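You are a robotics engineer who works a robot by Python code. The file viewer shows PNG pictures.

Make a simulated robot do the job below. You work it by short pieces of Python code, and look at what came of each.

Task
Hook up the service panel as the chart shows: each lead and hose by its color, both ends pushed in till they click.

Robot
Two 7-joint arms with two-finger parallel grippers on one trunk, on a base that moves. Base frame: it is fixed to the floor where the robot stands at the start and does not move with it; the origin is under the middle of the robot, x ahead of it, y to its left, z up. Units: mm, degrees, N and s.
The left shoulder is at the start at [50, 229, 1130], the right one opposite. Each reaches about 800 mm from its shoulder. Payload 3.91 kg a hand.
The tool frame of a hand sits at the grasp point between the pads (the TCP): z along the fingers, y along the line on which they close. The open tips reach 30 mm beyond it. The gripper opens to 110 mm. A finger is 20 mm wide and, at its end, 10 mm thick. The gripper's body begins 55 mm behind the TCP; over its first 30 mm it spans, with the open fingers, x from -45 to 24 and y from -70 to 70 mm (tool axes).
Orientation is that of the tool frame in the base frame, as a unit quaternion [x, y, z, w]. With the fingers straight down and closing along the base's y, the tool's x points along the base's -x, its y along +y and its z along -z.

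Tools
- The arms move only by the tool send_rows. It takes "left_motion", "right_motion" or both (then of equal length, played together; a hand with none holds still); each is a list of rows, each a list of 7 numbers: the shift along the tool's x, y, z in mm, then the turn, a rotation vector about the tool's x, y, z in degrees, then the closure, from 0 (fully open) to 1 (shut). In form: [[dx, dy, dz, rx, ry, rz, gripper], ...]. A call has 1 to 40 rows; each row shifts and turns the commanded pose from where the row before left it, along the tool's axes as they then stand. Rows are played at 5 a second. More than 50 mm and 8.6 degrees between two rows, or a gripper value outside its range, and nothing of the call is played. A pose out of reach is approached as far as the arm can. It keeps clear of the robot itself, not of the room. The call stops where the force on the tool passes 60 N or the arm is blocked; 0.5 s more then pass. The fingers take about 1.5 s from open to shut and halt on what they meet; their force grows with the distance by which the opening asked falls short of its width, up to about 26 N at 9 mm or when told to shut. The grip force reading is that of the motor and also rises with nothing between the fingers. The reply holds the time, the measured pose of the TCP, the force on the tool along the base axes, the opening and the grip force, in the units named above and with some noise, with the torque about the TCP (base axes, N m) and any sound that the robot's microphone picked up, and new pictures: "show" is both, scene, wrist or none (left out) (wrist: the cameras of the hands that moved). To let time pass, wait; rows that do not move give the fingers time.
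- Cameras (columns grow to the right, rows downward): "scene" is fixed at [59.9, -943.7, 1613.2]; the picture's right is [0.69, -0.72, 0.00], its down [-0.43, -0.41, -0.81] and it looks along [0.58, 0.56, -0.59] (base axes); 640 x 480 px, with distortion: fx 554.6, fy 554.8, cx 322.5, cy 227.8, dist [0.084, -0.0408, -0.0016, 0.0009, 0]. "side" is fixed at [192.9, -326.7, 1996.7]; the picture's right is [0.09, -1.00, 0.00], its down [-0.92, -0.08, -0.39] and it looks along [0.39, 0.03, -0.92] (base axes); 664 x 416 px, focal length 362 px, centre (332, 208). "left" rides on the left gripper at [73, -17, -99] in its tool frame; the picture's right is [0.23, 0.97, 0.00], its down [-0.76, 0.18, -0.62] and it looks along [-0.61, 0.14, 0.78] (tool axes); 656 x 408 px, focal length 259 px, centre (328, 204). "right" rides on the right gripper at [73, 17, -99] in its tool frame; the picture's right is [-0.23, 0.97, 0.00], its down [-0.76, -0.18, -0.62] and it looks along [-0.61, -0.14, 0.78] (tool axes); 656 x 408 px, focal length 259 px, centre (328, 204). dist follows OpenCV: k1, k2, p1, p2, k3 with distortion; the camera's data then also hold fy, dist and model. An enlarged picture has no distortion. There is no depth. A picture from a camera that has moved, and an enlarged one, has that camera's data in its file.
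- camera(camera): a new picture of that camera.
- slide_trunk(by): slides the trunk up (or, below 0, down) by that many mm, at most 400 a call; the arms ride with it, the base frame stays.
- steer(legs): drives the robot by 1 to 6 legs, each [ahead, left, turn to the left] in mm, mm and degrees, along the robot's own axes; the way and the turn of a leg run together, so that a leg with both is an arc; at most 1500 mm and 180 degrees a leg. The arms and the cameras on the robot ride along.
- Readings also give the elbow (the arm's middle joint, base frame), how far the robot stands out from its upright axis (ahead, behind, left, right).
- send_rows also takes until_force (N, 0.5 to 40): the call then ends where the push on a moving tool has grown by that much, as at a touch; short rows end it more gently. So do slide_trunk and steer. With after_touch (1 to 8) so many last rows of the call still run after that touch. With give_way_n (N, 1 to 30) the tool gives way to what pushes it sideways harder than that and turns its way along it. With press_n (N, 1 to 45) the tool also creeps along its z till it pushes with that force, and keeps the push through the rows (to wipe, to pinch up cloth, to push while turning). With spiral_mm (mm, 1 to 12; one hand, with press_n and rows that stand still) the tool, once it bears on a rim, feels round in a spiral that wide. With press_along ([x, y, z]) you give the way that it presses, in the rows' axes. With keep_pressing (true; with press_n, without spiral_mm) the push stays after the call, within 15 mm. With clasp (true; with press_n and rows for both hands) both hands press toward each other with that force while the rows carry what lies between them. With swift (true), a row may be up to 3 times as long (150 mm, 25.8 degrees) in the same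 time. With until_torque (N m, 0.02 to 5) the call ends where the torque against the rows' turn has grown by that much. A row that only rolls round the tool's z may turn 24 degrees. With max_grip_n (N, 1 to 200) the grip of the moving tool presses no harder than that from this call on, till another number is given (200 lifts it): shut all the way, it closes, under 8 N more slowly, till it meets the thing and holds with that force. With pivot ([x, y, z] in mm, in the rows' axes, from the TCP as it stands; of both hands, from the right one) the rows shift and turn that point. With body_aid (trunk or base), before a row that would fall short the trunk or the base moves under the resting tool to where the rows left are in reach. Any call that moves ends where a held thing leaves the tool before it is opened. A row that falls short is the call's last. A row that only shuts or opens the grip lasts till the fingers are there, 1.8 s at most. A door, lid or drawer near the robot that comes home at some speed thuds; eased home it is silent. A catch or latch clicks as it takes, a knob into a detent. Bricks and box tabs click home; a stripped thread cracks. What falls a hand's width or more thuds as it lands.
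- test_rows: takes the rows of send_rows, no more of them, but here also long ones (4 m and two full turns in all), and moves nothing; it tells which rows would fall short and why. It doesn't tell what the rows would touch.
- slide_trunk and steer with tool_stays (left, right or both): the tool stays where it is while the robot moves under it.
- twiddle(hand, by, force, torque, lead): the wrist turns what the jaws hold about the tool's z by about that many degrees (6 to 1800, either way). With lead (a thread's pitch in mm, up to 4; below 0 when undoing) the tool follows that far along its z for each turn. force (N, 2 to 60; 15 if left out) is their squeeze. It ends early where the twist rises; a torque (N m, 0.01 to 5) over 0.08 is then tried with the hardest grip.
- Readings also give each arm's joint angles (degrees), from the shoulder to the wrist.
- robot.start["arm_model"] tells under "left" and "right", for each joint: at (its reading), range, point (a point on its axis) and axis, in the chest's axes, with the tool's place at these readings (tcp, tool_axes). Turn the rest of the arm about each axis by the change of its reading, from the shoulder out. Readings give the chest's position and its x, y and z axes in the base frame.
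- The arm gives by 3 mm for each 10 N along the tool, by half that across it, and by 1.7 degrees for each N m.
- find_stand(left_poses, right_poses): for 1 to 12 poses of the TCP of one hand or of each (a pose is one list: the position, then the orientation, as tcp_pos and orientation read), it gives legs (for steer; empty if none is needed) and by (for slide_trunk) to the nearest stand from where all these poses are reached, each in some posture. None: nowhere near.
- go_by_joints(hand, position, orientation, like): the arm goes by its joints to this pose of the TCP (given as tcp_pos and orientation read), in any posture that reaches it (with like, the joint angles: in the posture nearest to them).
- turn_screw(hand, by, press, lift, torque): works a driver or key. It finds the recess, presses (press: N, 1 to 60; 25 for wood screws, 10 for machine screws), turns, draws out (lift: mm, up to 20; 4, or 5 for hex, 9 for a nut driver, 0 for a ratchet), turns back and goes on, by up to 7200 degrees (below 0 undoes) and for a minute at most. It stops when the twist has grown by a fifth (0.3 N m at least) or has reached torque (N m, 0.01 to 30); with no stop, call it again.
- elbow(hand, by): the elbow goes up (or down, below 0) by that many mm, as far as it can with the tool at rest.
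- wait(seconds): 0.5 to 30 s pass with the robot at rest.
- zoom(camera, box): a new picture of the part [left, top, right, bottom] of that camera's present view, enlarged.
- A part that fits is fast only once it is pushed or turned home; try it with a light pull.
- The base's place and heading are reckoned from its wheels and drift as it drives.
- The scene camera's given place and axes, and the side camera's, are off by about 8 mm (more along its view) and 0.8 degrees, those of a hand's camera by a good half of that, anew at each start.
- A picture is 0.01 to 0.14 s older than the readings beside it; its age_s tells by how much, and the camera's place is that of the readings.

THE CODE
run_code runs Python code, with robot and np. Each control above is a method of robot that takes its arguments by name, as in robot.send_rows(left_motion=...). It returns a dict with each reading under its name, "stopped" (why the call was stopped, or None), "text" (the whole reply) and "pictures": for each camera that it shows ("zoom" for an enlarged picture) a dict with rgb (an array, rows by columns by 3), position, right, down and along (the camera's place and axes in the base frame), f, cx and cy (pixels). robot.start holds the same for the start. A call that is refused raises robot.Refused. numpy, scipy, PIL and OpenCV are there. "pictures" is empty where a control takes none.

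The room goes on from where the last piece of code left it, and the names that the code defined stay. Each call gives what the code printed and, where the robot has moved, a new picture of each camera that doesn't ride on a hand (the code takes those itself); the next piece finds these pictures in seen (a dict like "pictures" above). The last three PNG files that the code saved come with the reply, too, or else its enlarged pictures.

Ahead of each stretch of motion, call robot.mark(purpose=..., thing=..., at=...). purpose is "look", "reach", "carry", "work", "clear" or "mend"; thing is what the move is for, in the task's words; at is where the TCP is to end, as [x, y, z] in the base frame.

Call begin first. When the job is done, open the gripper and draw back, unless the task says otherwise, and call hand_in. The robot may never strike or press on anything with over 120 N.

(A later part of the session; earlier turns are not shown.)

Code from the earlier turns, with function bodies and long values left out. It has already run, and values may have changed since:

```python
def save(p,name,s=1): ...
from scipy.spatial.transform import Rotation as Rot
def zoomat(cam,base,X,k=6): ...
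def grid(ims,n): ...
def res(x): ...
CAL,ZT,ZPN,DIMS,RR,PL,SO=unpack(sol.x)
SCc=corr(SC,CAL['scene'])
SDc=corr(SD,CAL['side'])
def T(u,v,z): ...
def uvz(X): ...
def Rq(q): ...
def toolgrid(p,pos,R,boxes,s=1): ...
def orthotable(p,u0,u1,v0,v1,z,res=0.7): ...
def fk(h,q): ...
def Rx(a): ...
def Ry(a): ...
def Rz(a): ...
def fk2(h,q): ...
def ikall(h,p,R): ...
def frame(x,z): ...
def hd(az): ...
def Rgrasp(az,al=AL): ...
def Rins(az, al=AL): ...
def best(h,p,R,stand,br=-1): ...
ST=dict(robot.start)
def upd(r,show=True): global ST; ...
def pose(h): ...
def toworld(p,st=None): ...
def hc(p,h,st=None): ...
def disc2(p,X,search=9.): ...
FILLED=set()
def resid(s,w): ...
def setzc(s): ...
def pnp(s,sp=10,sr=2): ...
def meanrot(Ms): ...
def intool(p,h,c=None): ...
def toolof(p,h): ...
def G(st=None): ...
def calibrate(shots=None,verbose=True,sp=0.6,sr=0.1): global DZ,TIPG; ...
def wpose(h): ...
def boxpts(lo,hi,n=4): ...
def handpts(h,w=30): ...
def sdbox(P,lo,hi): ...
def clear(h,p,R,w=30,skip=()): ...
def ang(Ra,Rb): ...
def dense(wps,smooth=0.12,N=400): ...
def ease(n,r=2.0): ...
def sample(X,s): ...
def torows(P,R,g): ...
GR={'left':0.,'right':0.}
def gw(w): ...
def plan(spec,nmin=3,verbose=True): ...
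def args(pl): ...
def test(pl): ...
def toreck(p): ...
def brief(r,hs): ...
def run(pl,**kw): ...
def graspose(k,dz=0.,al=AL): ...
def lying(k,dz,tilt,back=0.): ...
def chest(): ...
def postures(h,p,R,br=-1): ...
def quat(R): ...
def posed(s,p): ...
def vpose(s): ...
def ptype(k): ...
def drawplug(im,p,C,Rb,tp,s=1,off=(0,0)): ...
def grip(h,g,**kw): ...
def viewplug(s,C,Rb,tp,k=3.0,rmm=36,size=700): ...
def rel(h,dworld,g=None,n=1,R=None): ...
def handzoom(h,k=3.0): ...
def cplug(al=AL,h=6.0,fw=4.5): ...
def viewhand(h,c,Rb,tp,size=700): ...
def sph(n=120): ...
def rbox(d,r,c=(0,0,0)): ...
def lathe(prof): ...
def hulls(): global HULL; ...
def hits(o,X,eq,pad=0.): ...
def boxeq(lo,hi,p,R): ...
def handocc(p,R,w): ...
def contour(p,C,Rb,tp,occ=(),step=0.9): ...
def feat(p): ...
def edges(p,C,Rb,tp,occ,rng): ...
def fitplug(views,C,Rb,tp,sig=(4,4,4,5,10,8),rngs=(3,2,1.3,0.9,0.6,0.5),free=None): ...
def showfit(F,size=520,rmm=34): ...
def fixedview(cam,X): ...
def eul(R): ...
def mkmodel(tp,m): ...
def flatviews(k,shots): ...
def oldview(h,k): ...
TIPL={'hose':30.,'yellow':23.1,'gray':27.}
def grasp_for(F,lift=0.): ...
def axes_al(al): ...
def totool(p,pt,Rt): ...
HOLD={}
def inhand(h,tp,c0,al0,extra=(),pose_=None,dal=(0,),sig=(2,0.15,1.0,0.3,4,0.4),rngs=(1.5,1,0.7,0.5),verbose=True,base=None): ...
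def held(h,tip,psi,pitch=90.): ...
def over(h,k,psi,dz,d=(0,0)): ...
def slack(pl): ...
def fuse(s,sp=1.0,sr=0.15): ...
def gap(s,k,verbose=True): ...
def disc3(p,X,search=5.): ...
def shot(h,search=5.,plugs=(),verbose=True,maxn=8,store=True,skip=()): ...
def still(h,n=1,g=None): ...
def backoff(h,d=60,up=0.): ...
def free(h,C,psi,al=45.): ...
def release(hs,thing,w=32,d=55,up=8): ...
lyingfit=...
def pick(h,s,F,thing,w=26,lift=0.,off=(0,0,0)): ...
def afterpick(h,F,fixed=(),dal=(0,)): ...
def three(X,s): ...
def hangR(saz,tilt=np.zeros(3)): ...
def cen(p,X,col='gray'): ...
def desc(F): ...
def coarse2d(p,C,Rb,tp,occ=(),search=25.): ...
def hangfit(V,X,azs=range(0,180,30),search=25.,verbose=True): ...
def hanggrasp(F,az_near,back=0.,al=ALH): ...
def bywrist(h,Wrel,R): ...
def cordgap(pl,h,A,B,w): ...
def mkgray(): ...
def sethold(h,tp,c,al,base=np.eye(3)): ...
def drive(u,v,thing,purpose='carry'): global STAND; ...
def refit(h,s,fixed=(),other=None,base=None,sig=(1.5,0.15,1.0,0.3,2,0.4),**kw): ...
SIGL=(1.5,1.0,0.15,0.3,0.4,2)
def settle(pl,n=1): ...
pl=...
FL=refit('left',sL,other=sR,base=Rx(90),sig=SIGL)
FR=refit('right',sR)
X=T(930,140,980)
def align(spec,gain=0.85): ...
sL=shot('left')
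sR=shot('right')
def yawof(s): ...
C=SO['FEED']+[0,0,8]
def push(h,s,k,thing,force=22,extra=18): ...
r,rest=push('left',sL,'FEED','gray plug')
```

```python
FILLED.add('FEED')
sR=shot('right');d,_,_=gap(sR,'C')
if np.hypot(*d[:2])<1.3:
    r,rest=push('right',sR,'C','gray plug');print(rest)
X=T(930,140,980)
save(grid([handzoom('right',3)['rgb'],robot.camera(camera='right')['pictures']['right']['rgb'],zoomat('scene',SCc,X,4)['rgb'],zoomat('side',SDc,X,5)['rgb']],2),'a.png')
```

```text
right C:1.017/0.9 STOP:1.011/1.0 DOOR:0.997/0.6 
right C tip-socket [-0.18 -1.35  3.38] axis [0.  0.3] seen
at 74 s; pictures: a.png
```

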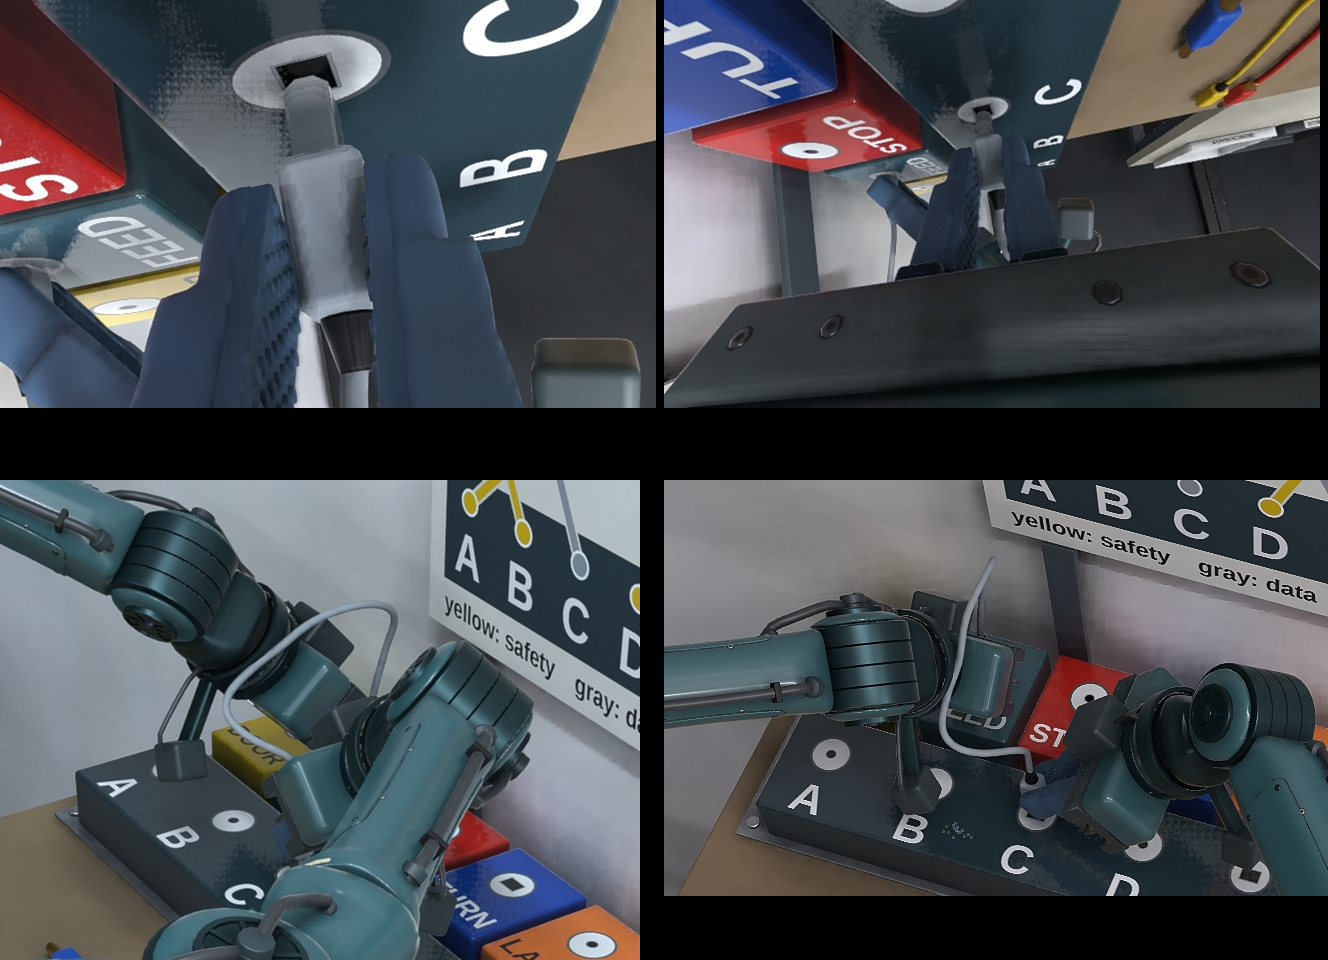

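```python
r,rest=push('right',sR,'C','gray plug');print(rest)
save(grid([handzoom('right',3)['rgb'],zoomat('side',SDc,X,5)['rgb']],2),'a.png')
```

```text
t: 76.4 | right joints allow a turn about the tool's z of: [250.0, -110.0] | heard: snap | stops so far: 1 | stopped in row 9 (right hand): the force on the tool changed by as much as was asked; the commanded pose now lies on the row's line, as far along as the tool got
   right uvz [891.58  81.14 931.11] F [-0.21 -2.11  0.7 ] T [-0.03  0.04  0.01] w 13.9 25.5 q [76, 15, -76, 56, 112, -64, -61]
right C tip-socket [  0.09   0.45 -13.  ] axis [-0.05  0.97] seen
0.0033654108767677826
at 76 s; pictures: scene, side, a.png
```

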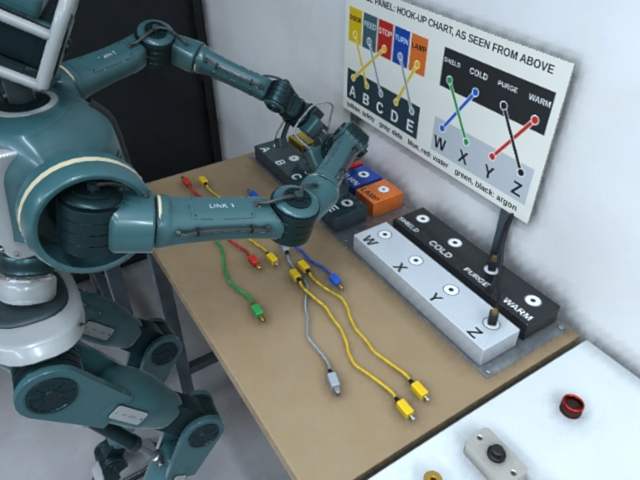

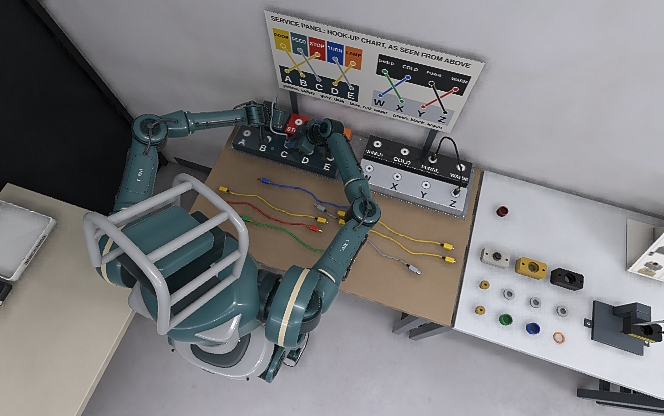

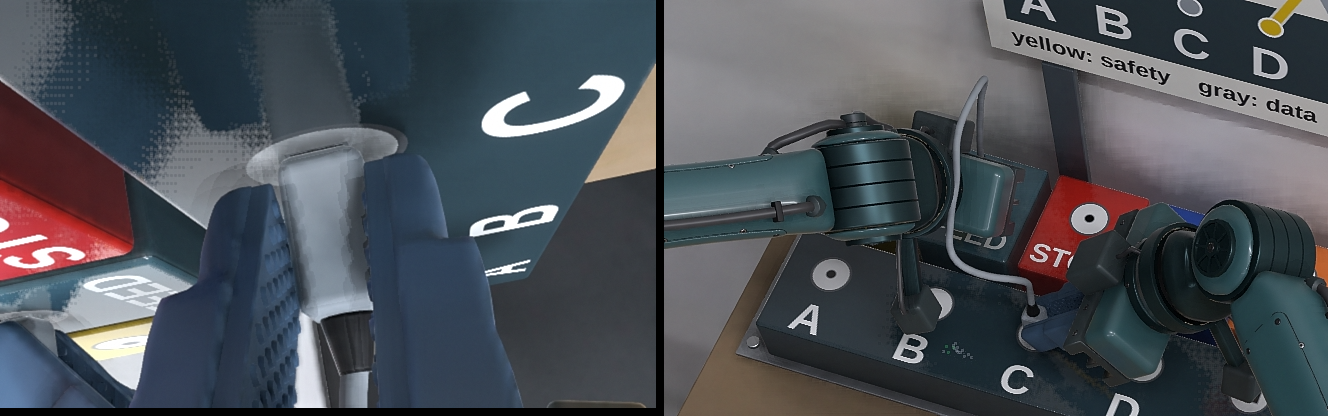

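```python
FILLED.add('C')
def pulltest(spec,thing):
    pl={h:dict(rows=rel(h,[0,0,float(np.clip(0.55*ST[h+'_ft_force'][2]+3.4,3,18))],n=2)+still(h,2)) for h in spec}
    robot.mark(purpose='work',thing=thing+', light pull',at=toreck(wpose(list(spec)[0])[0]));r=run(pl)
    for h,k in spec.items(): gap(shot(h,store=False,verbose=False),k)
pulltest({'left':'FEED','right':'C'},'gray lead')
X=T(930,160,1000);a=fixedview('scene',X);b=fixedview('side',X)
pt,Rt=wpose('left');BX=[([-23,-54,-105],[23,54,-55],(255,0,255))]
save(grid([toolgrid(a,pt,Rt,BX,1.1),toolgrid(b,pt,Rt,BX,1.1)],2),'a.png')
```

```text
t: 77.3 | left joints allow a turn about the tool's z of: [240.0, -110.0] | right joints allow a turn about the tool's z of: [250.0, -110.0] | stops so far: 1
   left uvz [982.43 184.78 931.11] F [-1.88  1.39 -7.9 ] T [ 0.01  0.18 -0.01] w 13.5 26.0 q [100, 19, -119, 71, 69, -47, 68]
   right uvz [892.39  82.88 931.91] F [-1.63 -1.32 -4.3 ] T [-0.16  0.04  0.06] w 13.9 25.9 q [76, 15, -76, 56, 112, -64, -60]
left FEED tip-socket [ -0.24   0.06 -12.96] axis [-0.21  0.08] NOT SEEN
right C tip-socket [  0.17   0.51 -13.01] axis [-0.18 -0.17] seen
at 77 s; pictures: scene, side, a.png
```

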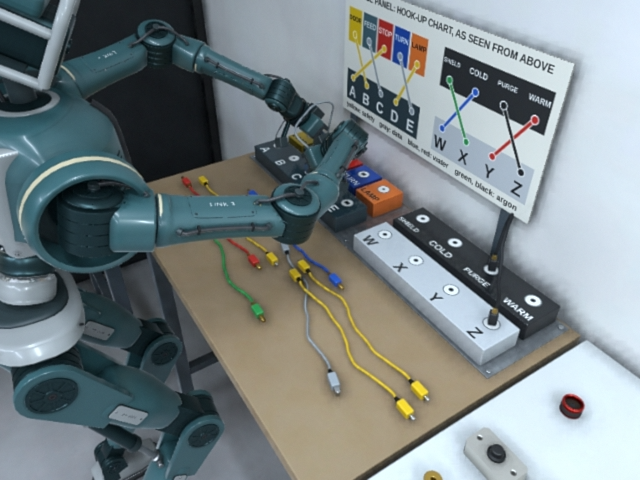

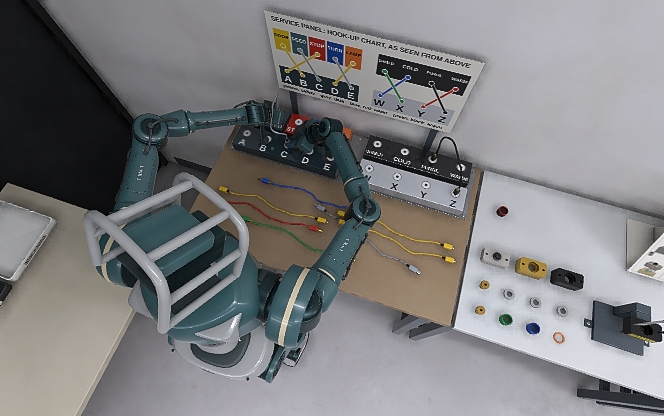

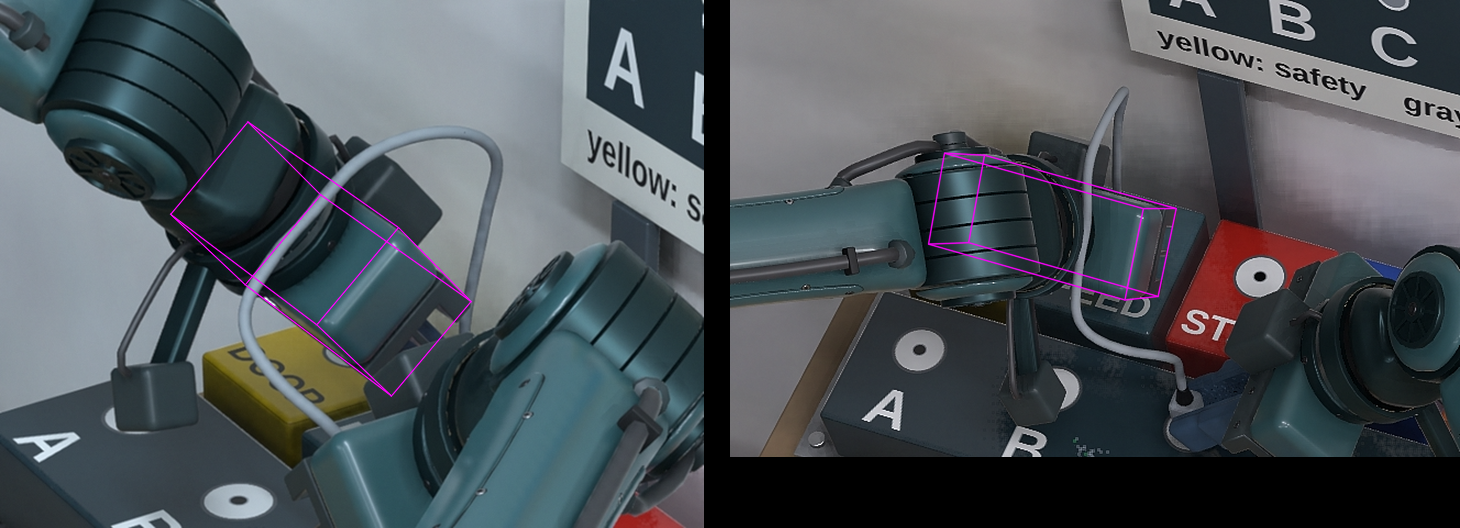

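```python
pt,Rt=wpose('left')
w1=(pt-27*Rt[:,2]+T(0,7,3),Rt);w2=(pt-30*Rt[:,2]+T(5,75,8),Rz(-30)@Rt)
pl=plan({'left':dict(wps=[w1,w2],g=gw(40),n=9),'right':dict(wps=[backoff('right',60,10)],g=gw(34))})
for h in pl: pl[h]['rows']=still(h,1,pl[h]['rows'][0][6])+pl[h]['rows']
robot.mark(purpose='clear',thing='gray lead',at=toreck(w2[0]));run(pl)
X=T(930,170,980);save(grid([zoomat('scene',SCc,X,4)['rgb'],zoomat('side',SDc,X,5)['rgb']],2),'a.png')
```

```text
left 9 rows; least clearance {'body': ('C', 36.4), 'wrist': ('C', 75.9), 'cam': ('panel', 44.0), 'fing': ('FEED', -1.6)}
right 9 rows; least clearance {'body': ('panel', 55.9), 'wrist': ('panel', 81.6), 'cam': ('panel', 27.6), 'fing': ('panel', 6.7)}
hand gap 45
t: 81.5 | left joints allow a turn about the tool's z of: [170.0, -170.0] | right joints allow a turn about the tool's z of: [250.0, -110.0] | stops so far: 1
   left uvz [967.47 261.   965.31] F [ 0.65 -0.97  0.  ] T [-0.   -0.02 -0.02] w 40.0 0.0 q [99, 39, -110, 74, 97, -38, 5]
   right uvz [892.58  39.39 985.61] F [ 0.44 -0.1   0.  ] T [ 0.    0.02 -0.02] w 34.2 0.0 q [80, 22, -73, 61, 113, -69, -58]
   off left [-0.41  2.    3.69] 0.71
   off right [-0.71 -0.7   2.15] 0.66
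at 81 s; pictures: scene, side, a.png
```

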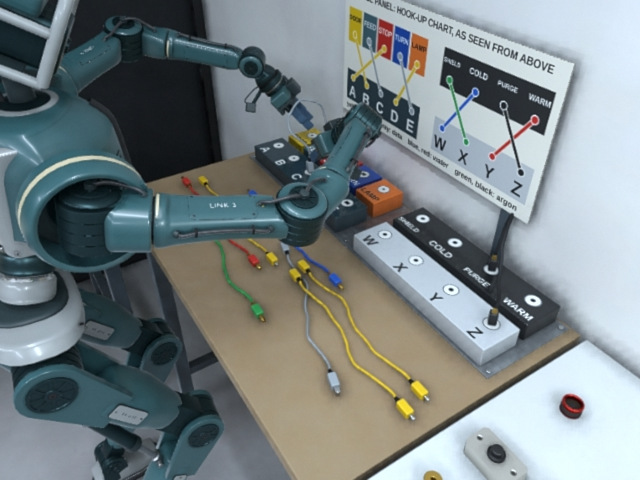

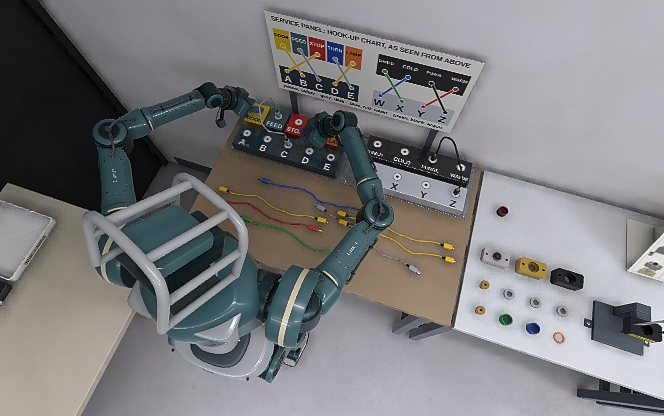

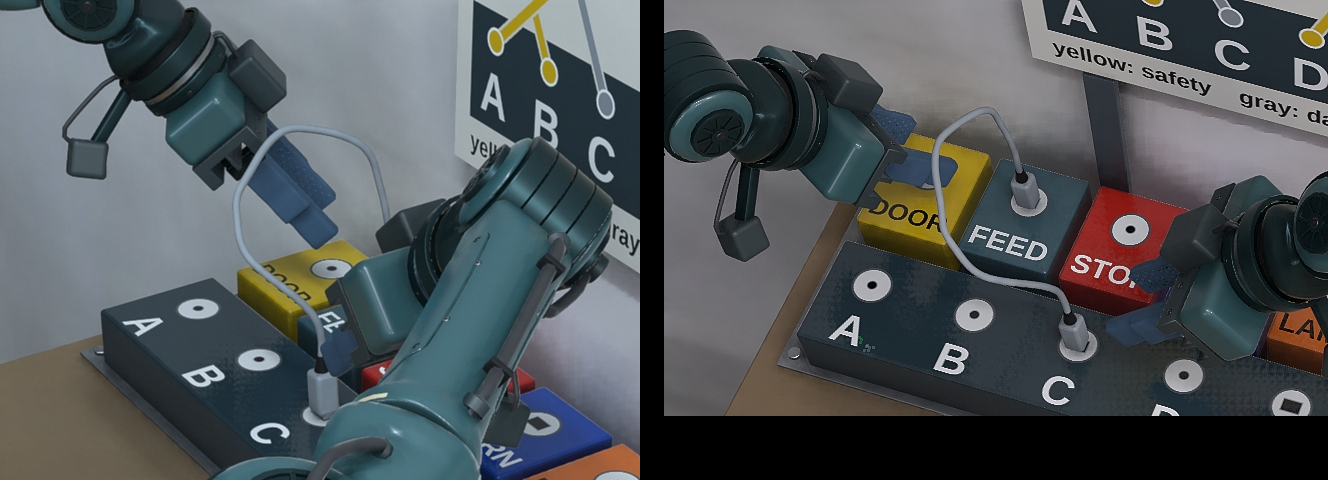

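```python
def okplan(pl,lim=3.):
    worst=min(v[1] for h in pl for i in range(2,len(pl[h]['P'])) for v in clear(h,pl[h]['P'][i],pl[h]['R'][i],110*(1-pl[h]['rows'][i-1][6])).values())
    t=test(pl);return 'every' in t['text'] and worst>lim
def approach(h1,k1,h2,k2,thing,pre1=(),pre2=(),go=True,w=26):
    pl=plan({h1:dict(wps=list(pre1)+[lying(k1,110,30,15),graspose(k1,32)],g=gw(w)),h2:dict(wps=list(pre2)+[lying(k2,110,8,-15)],g=gw(w))})
    if okplan(pl) and go:
        robot.mark(purpose='reach',thing=thing,at=toreck(pl[h1]['P'][-1]));run(settle(pl));return True
    return False
if approach('left','y1a','right','y1b','yellow lead, left plug',pre1=[backoff('left',60)]):
    sL=shot('left');F=lyingfit(sL,'y1a');save(grid(showfit(F)+[sL['base']['rgb']],2),'a.png')
    X=T(930,170,950);save(grid([zoomat('scene',SCc,X,4)['rgb'],zoomat('side',SDc,X,5)['rgb']],2),'b.png')
```

```text
left 18 rows; least clearance {'body': ('chart', 63.9), 'wrist': ('chart', 103.7), 'cam': ('panel', 79.4), 'fing': ('table', 33.5)}
right 18 rows; least clearance {'body': ('chart', 93.5), 'wrist': ('chart', 106.5), 'cam': ('panel', 81.0), 'fing': ('C', 44.0)}
hand gap 115
every row is in reach
t: 85.5 | left joints allow a turn about the tool's z of: [170.0, -180.0] | right joints allow a turn about the tool's z of: [190.0, -150.0] | stops so far: 1
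   left uvz [674.16 247.83 913.61] F [ 0.09 -0.8   0.8 ] T [-0.01 -0.   -0.01] w 26.0 0.1 q [110, 14, -129, 111, 97, -97, -2]
   right uvz [ 672.96 -111.15 1000.91] F [-0.73  0.03  0.5 ] T [-0.01 -0.01 -0.01] w 25.8 0.2 q [100, 45, -91, 121, 98, -99, -14]
   off left [ 1.57 -0.08 -1.05] 0.36
   off right [ 0.74 -1.58  1.07] 0.28
left A:1.004/0.7 
y1a [671.76 266.43 859.82] [90.59 -1.67 -2.09] [-0.  0.] [0.98]
at 86 s; pictures: scene, side, a.png, b.png
```

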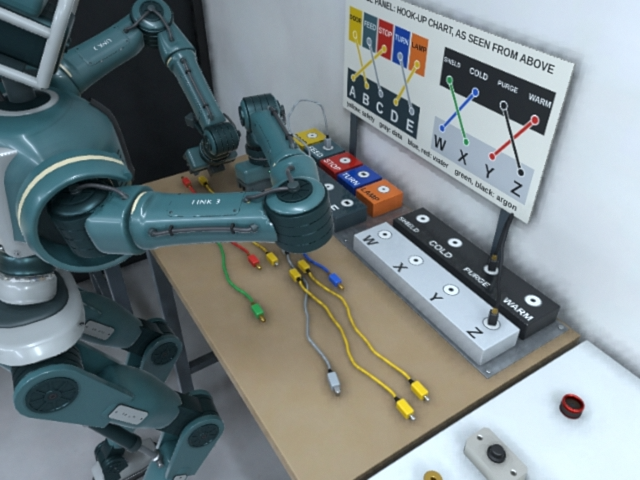

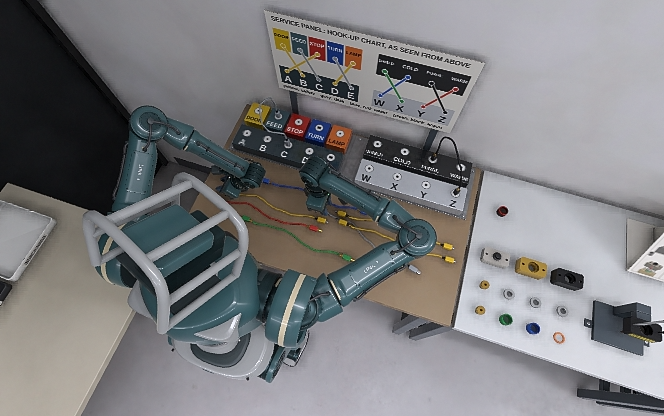

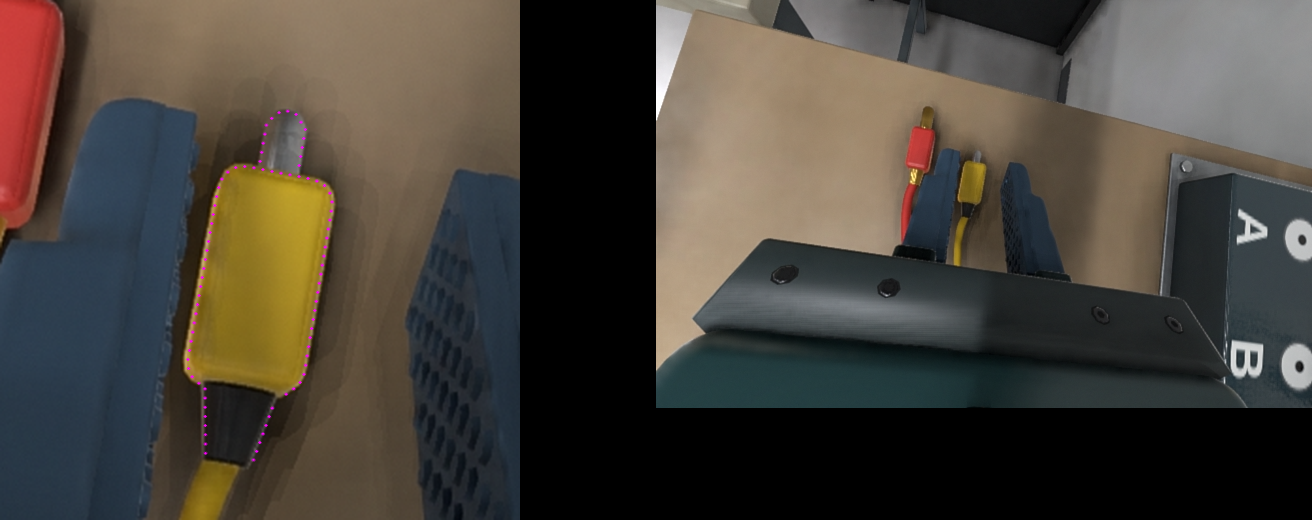

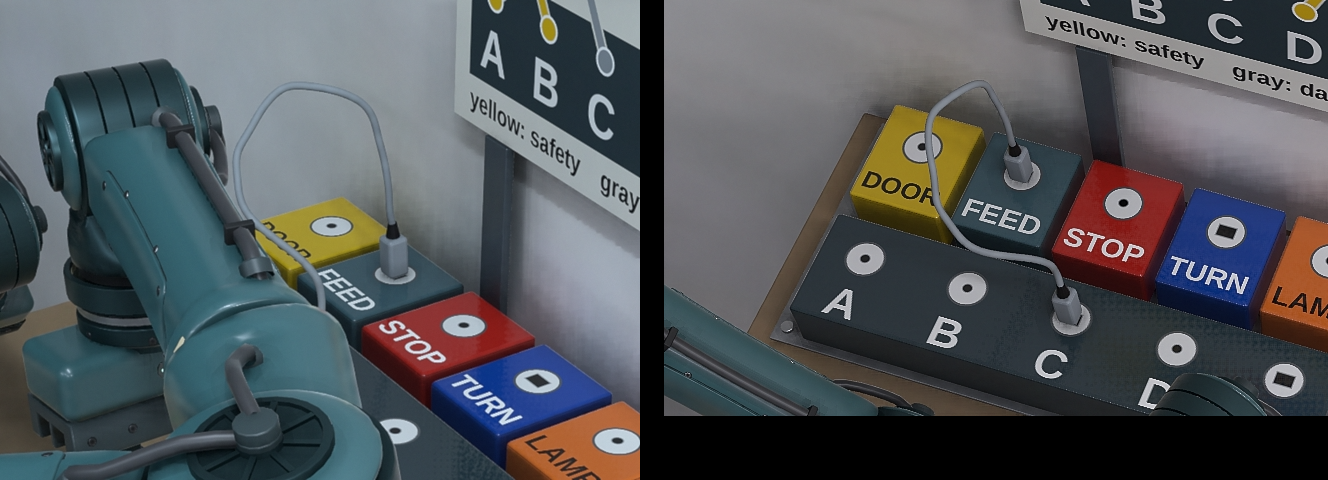

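```python
def flat(F):
    yaw=Rot.from_matrix(F['R']).as_euler('ZYX',degrees=True)[0];return {**F,'R':Rz(yaw),'C':np.r_[F['C'][:2],ZT+7.3]}
def afterpick(h,F,fixed=(),dal=(0,),sal=1.0):
    s=shot(h,store=False,verbose=False);pt,Rt=fuse(s);a=Rt.T@F['R'][:,0];c=Rt.T@(F['C']-pt);al=np.degrees(np.arctan2(a[0],a[2]));print('expected',c,round(al,1))
    return inhand(h,F['tp'],c,al,[(fixedview(cam,F['C']),0.5,0.8) for cam in fixed],(pt,Rt),dal=dal,rngs=(2.5,1.5,1,0.7,0.5),sig=(2,0.15,0.8,0.3,sal,0.4))
def second(h1,k1,h2,k2,thing,back=22,w=26):
    pl=plan({h1:dict(wps=[lying(k1,22,30,4),lying(k1,42,-5,back)],early=True),h2:dict(wps=[lying(k2,75,38,0),graspose(k2,32)],g=gw(w),delay=2)})
    if okplan(pl):
        robot.mark(purpose='reach',thing=thing,at=toreck(pl[h2]['P'][-1]));run(settle(pl));return True
    return False
F=flat(F);r,p,R=pick('left',sL,F,'yellow lead, left plug',25)
if GR['left']==1:
    FL=afterpick('left',F);ims=showfit(FL)
    if second('left','y1a','right','y1b','yellow lead, right plug',w=25):
        sR=shot('right');F=lyingfit(sR,'y1b',pits=(0,8));ims+=showfit(F)+[sR['base']['rgb']]
    save(grid(ims,3),'a.png')
```

```text
{'body': ('table', 36.9), 'wrist': ('table', 77.9), 'cam': ('table', 128.1), 'fing': ('table', 1.5)}
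t: 87.2 | left joints allow a turn about the tool's z of: [170.0, -170.0] | stops so far: 1
   left uvz [673.96 246.54 884.01] F [ 0.41 -0.41 -0.2 ] T [0.03 0.04 0.01] w 25.0 0.2 q [107, 12, -132, 110, 95, -94, 0]
   off left [ 1.14 -1.06  1.1 ] 0.32
t: 87.8 | left joints allow a turn about the tool's z of: [170.0, -170.0] | stops so far: 1
   left uvz [674.18 246.49 884.01] F [-0.07 -0.12 -0.3 ] T [-0.   -0.03 -0.02] w 13.9 25.8 q [107, 12, -132, 109, 96, -94, 0]
expected [-2.62 -0.42 30.33] 45.0
left c [-2.73  0.   30.58] alpha 45.4 ay 0.005 tip [13.72  0.13 46.79] sd [0.28 0.64 0.85] shift [ 0. -0.] [0.92]
left 10 rows; least clearance {'body': ('table', 43.0), 'wrist': ('table', 85.1), 'cam': ('table', 134.0), 'fing': ('table', 5.1)}
right 10 rows; least clearance {'body': ('table', 68.9), 'wrist': ('table', 109.9), 'cam': ('table', 160.1), 'fing': ('table', 33.5)}
hand gap 102
every row is in reach
t: 90.2 | left joints allow a turn about the tool's z of: [150.0, -200.0] | right joints allow a turn about the tool's z of: [180.0, -170.0] | stops so far: 1
   left uvz [670.84 248.36 931.11] F [-0.31  0.44 -0.9 ] T [-0.01 -0.01 -0.01] w 13.9 26.2 q [114, 52, -121, 124, 98, -68, -24]
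   right uvz [671.09 -79.8  914.11] F [-1.09  0.66 -0.3 ] T [ 0.01 -0.01 -0.03] w 25.2 0.0 q [105, 9, -122, 106, 98, -103, 1]
   off left [-0.75 -1.18  0.08] 0.63
   off right [-0.01 -2.25 -0.21] 0.49
right  
y1b [673.16 -93.7  860.21] [-91.21   4.62   1.41] [-0.  0.] [0.98]
at 90 s; pictures: scene, side, a.png
```

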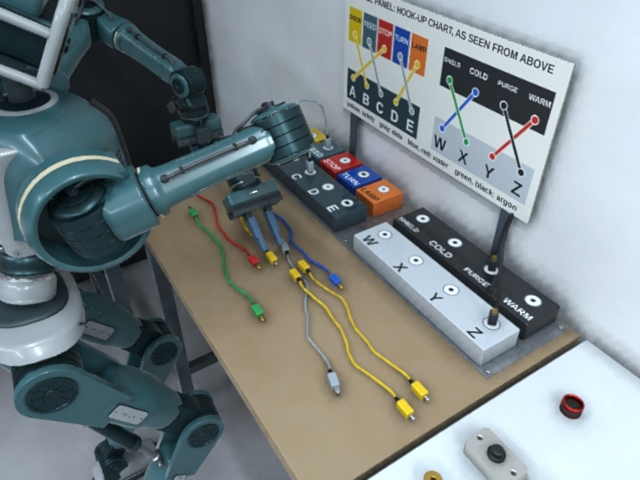

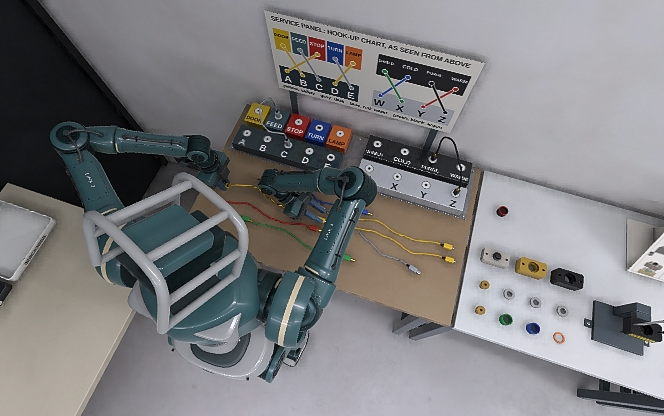

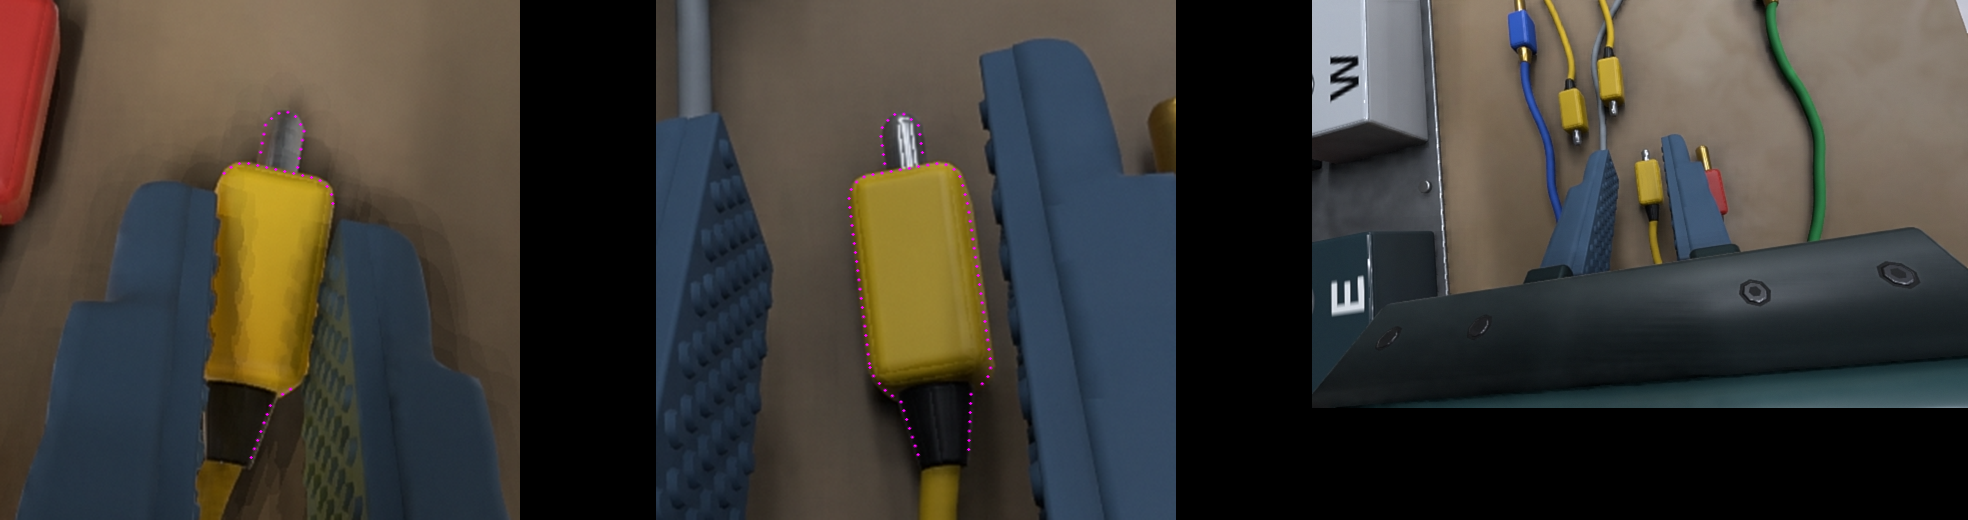

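```python
r,p,R=pick('right',sR,F,'yellow lead, right plug',24)
def tipnow(h): p,R=wpose(h);return uvz(p+R@HOLD[h]['tip'])
if GR['right']==1:
    FR=afterpick('right',F,['scene'],dal=(-4,0,4),sal=4);save(grid(showfit(FR),2),'a.png')
    print(tipnow('left'),tipnow('right'))
    pl=plan({'left':dict(wps=[held('left',T(740,260,950),75,80),held('left',T(930,300,950),48),over('left','DOOR',45,9)]),
             'right':dict(wps=[held('right',T(680,-70,905),88,35),held('right',T(745,95,935),50,85),held('right',T(835,180,922),20),over('right','B',20,11)])})
    slack(pl);okplan(pl)
```

```text
{'body': ('table', 36.9), 'wrist': ('table', 77.9), 'cam': ('table', 128.1), 'fing': ('table', 1.5)}
t: 91.9 | right joints allow a turn about the tool's z of: [180.0, -170.0] | stops so far: 1
   right uvz [672.81 -73.31 883.51] F [-1.02 -0.04  4.2 ] T [-0.03 -0.03 -0.01] w 23.7 0.1 q [101, 7, -124, 102, 96, -101, 2]
   off right [-0.43  1.75  0.3 ] 0.16
t: 92.7 | right joints allow a turn about the tool's z of: [180.0, -170.0] | stops so far: 1
   right uvz [672.   -73.81 882.21] F [1.36 0.74 3.4 ] T [-0.1  -0.06  0.05] w 14.1 25.7 q [101, 7, -124, 102, 96, -101, 2]
expected [-0.77 -0.26 29.88] 40.3
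right c [ 0.06 -0.13 28.83] alpha 38.1 ay 0.004 tip [14.31 -0.05 47.01] sd [0.33 0.48 0.94] shift [-0.12  0.01  0.15 -0.47] [0.88, 1.0]
[670.2  258.34 882.79] [ 671.84 -116.86  859.04]
left 20 rows; least clearance {'body': ('chart', 34.5), 'wrist': ('chart', 76.9), 'cam': ('panel', 67.2), 'fing': ('panel', 23.4)}
right 20 rows; least clearance {'body': ('table', 42.4), 'wrist': ('table', 84.5), 'cam': ('panel', 105.4), 'fing': ('table', 4.6)}
hand gap 78
cable needed [308, 306, 301, 294, 288, 281, 273, 265, 258, 252, 248, 247, 249, 251, 249, 239, 225, 208, 189, 172, 166] pin clearance [6, 9, 17, 29, 41, 50, 54, 56, 59, 62, 66, 58, 52, 51, 50, 47, 41, 28, 19, 12, 9]
every row is in reach
at 93 s; pictures: scene, side, a.png
```

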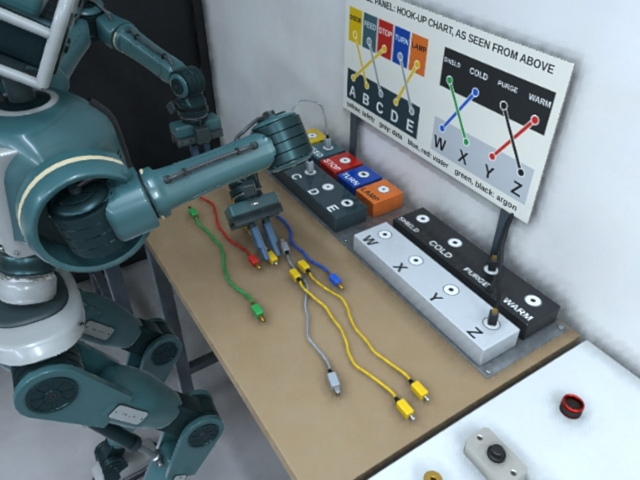

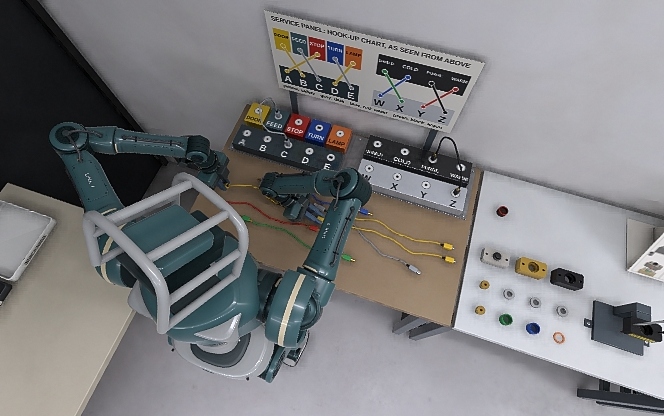

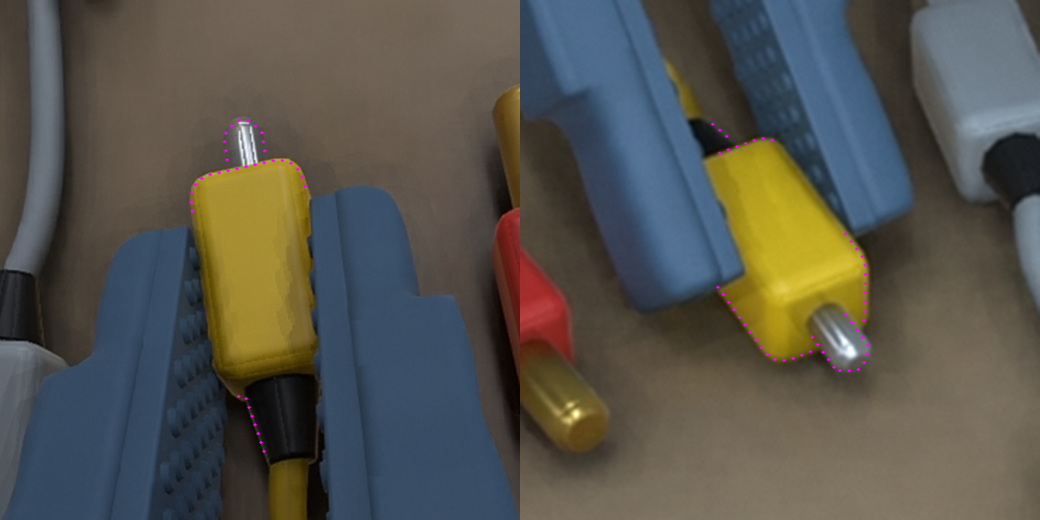

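```python
def carry(pl,thing,ks,views=True):
    global sL,sR
    robot.mark(purpose='carry',thing=thing,at=toreck(pl['left']['P'][-1]));run(settle(pl,2));look(ks)
def look(ks,fitit=True,bases={}):
    global sL,sR
    sL=shot('left');sR=shot('right');calibrate(verbose=False);ims=[]
    for h,s in(('left',sL),('right',sR)):
        if fitit:
            F=refit(h,s,base=bases.get(h),sig=(1.0,0.15,0.5,0.3,1.0,0.4) if h not in bases else SIGL);ims+=showfit(F,640,42)
        gap(s,ks[h])
    save(grid(ims+[sL['base']['rgb'],sR['base']['rgb']],2),'a.png')
    X=(SO[ks['left']]+SO[ks['right']])/2+[0,0,70];save(grid([zoomat('scene',SCc,X,3.5)['rgb'],zoomat('side',SDc,X,4)['rgb']],2),'b.png')
KS={'left':'DOOR','right':'B'}
carry(pl,'yellow lead to DOOR and B',KS)
```

```text
t: 97.2 | left joints allow a turn about the tool's z of: [140.0, -230.0] | right joints allow a turn about the tool's z of: [140.0, -240.0] | stops so far: 1
   left uvz [980.56 282.51 948.01] F [0.  0.  0.3] T [-0.01 -0.   -0.03] w 13.9 26.2 q [94, 39, -108, 63, 127, -38, -38]
   right uvz [874.93 178.67 955.81] F [ 0.19  0.05 -0.7 ] T [-0.03  0.01 -0.01] w 14.1 25.5 q [94, -1, -101, 73, 63, -60, 66]
   off left [-0.22 -0.16 -1.55] 0.22
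   off right [-0.01 -0.34  0.86] 0.56
left DOOR:1.003/0.8 B:1.001/1.0 STOP:1.004/1.0 TURN:1.002/1.0 
right B:1.000/1.0 A:1.003/1.0 STOP:0.995/1.0 DOOR:1.003/0.6 TURN:0.995/1.0 
left c [-2.8   0.03 30.44] alpha 45.8 ay -0.002 tip [13.76 -0.01 46.54] sd [0.23 0.45 0.88] shift [0.03 0.01] [1.0]
left DOOR tip-socket [-0.1   1.34  7.59] axis [-0.42  0.2 ] seen
right c [ 0.19 -0.07 28.58] alpha 38.7 ay 0.0 tip [14.63 -0.07 46.61] sd [0.3  0.43 0.91] shift [-0.08  0.01] [1.0]
right B tip-socket [-0.27 -0.59 11.73] axis [-0.82  0.27] seen
at 97 s; pictures: scene, side, a.png, b.png
```

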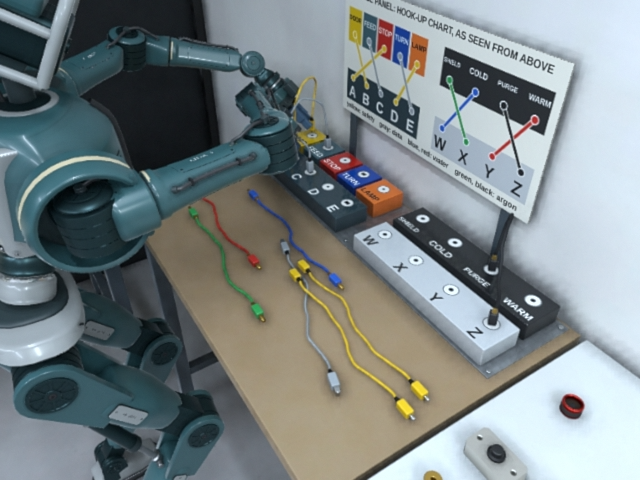

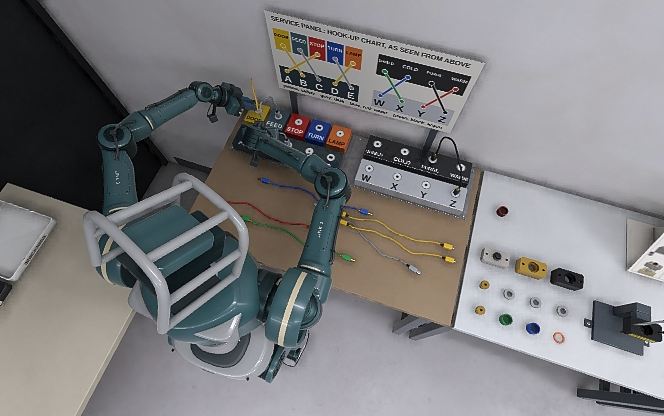

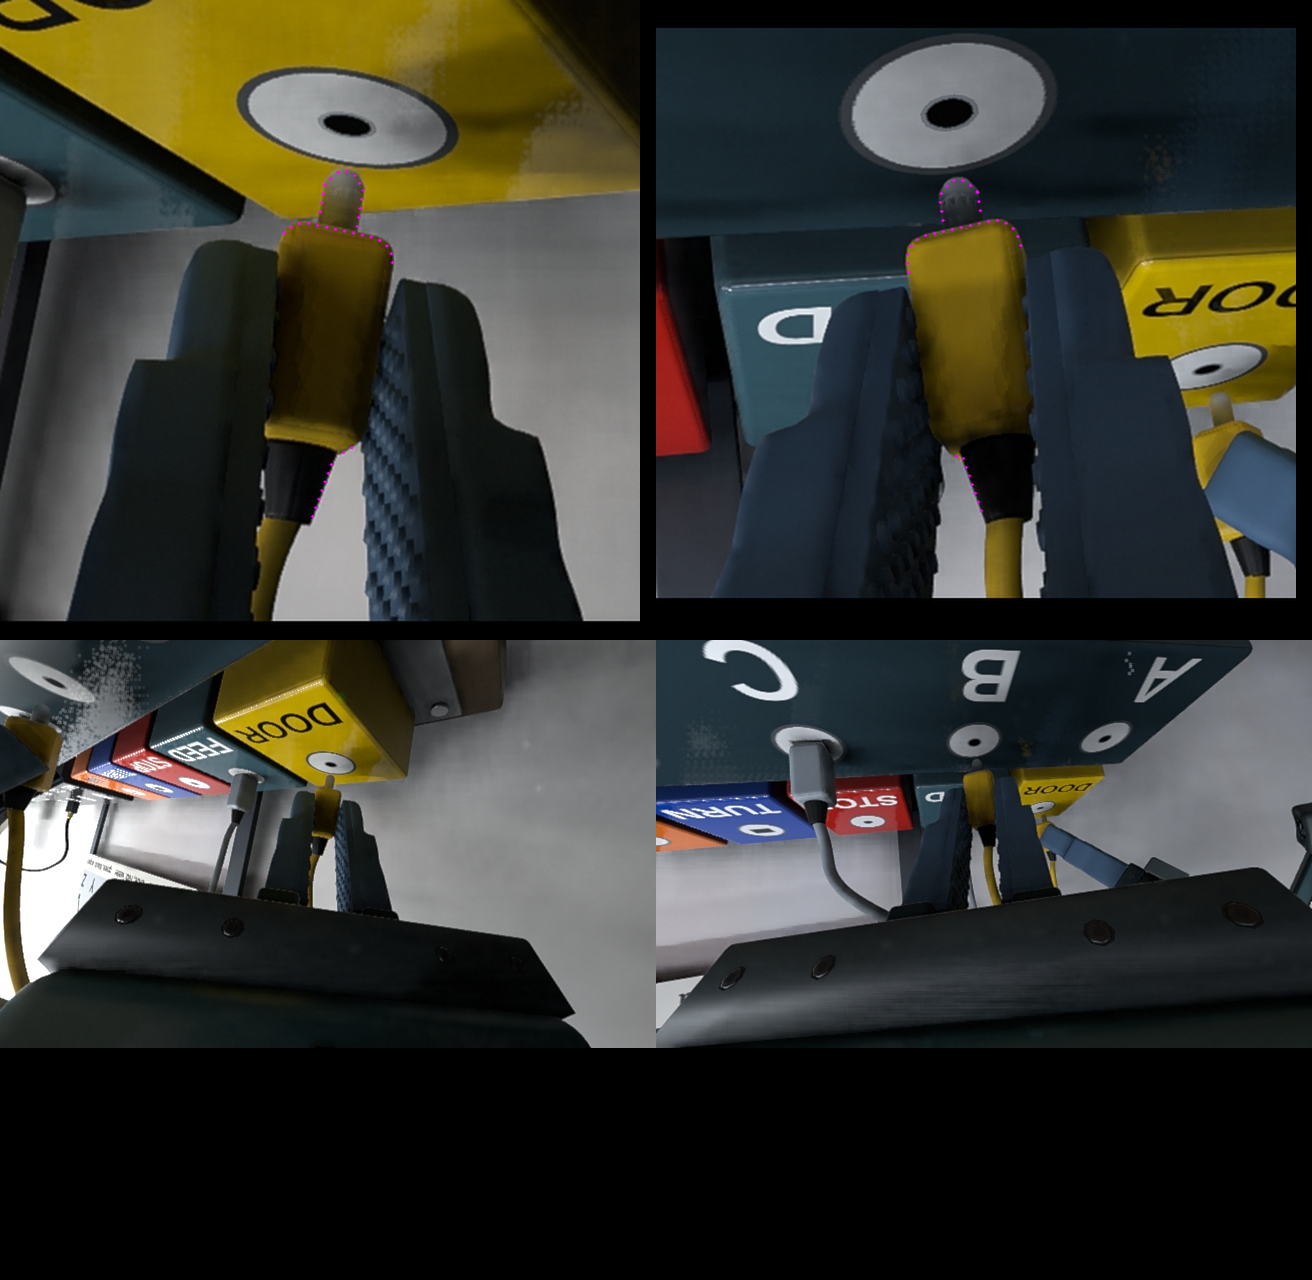

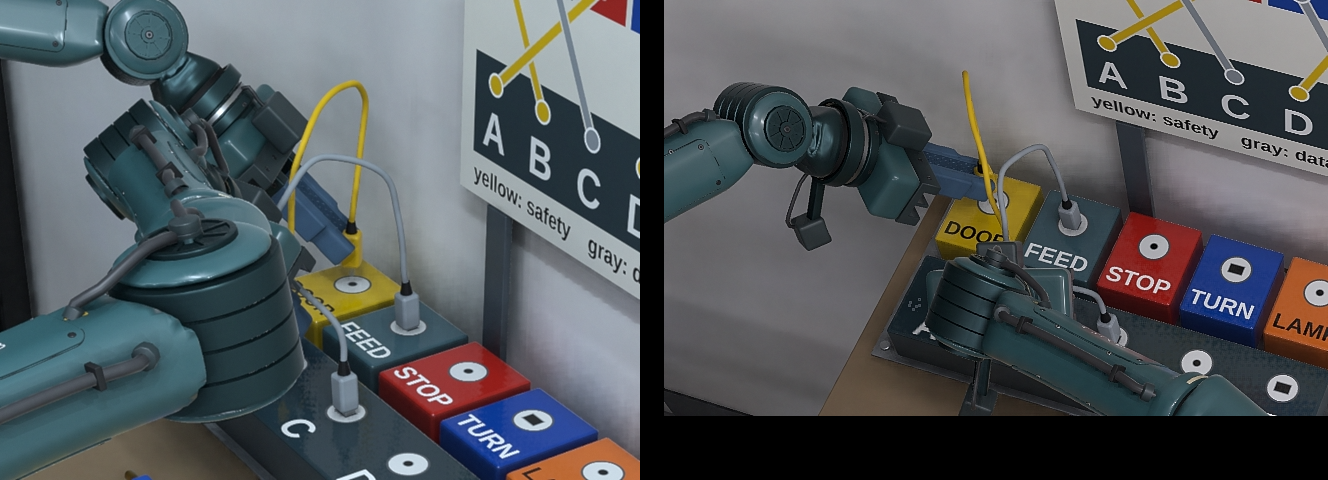

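```python
def push(h,s,k,thing,force=22,extra=20):
    d,pt,Rt=gap(s,k,False);L=TIPL[HOLD[h]['tp']]-14
    robot.mark(purpose='work',thing=thing+' into '+k,at=toreck(pt-d-[0,0,L]));z1=max(0.,min(d[2]-2.0,d[2]*0.45))
    rows=rel(h,[-d[0]*0.8,-d[1]*0.8,-z1],R=Rt)+rel(h,[0,0,-(d[2]-z1+L+extra)],n=int((d[2]-z1+L+extra)/4),R=Rt)
    r=run({h:dict(rows=rows)},until_force=force)
    s2=shot(h,store=False,verbose=False);d2,_,_=gap(s2,k)
    return r,d2[2]+L
def insert(ks,psis,thing,order=('left','right'),tol=1.7,force=22):
    S={h:shot(h,store=False,verbose=False) for h in order}
    if max(np.hypot(*gap(S[h],ks[h],False)[0][:2]) for h in order)>tol:
        align({h:(S[h],ks[h],psis[h],4.) for h in order})
    for h in order:
        s=shot(h,store=False,verbose=False);d,_,_=gap(s,ks[h])
        if np.hypot(*d[:2])>tol+0.6: print('not aligned');return False
        r,rest=push(h,s,ks[h],thing,force)
        if not(r.get('heard') and abs(rest)<1.0): print('NOT HOME',r.get('heard'),rest);return False
        FILLED.add(ks[h])
    return True
def after(ks):
    X=(SO[ks['left']]+SO[ks['right']])/2+[0,0,70]
    save(grid([handzoom('left',2.5)['rgb'],handzoom('right',2.5)['rgb'],zoomat('scene',SCc,X,3.5)['rgb'],zoomat('side',SDc,X,4)['rgb']],2),'a.png')
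if insert(KS,{'left':45,'right':20},'yellow plug'): pulltest(KS,'yellow lead')
after(KS)
```

```text
left DOOR tip-socket [-0.08  1.32  7.59] axis [-0.42  0.2 ] seen
t: 99.6 | left joints allow a turn about the tool's z of: [140.0, -230.0] | heard: snap | stops so far: 1 | stopped in row 9 (left hand): the force on the tool changed by as much as was asked; the commanded pose now lies on the row's line, as far along as the tool got
   left uvz [981.79 281.38 931.58] F [-3.16 -0.56  4.6 ] T [-0.    0.06 -0.08] w 13.9 25.7 q [90, 39, -106, 62, 126, -37, -40]
left DOOR tip-socket [ 0.08  0.14 -9.01] axis [-0.25 -0.27] NOT SEEN
right B tip-socket [-0.89 -0.93 12.25] axis [-0.83  0.25] seen
t: 101.9 | right joints allow a turn about the tool's z of: [140.0, -240.0] | heard: snap | stops so far: 1 | stopped in row 9 (right hand): the force on the tool changed by as much as was asked; the commanded pose now lies on the row's line, as far along as the tool got
   right uvz [875.7  178.64 934.58] F [-1.65 -0.4   3.3 ] T [-0.02  0.   -0.01] w 14.1 26.2 q [91, -2, -102, 72, 60, -58, 67]
right B tip-socket [ 0.44  0.16 -9.56] axis [-0.27  0.48] seen
t: 102.8 | left joints allow a turn about the tool's z of: [140.0, -230.0] | right joints allow a turn about the tool's z of: [140.0, -240.0] | stops so far: 1
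   left uvz [982.27 281.09 931.98] F [-3.6  -2.11 -1.6 ] T [-0.09  0.07 -0.08] w 13.9 26.3 q [91, 39, -106, 61, 126, -38, -39]
   right uvz [876.11 178.64 934.78] F [ 2.63  1.88 -3.3 ] T [ 0.06 -0.06  0.06] w 14.1 25.7 q [91, -2, -102, 72, 60, -59, 66]
left DOOR tip-socket [-0.23  0.54 -8.92] axis [-0.87  0.27] NOT SEEN
right B tip-socket [ 0.32  0.09 -9.53] axis [-0.93  0.37] seen
at 103 s; pictures: scene, side, a.png
```

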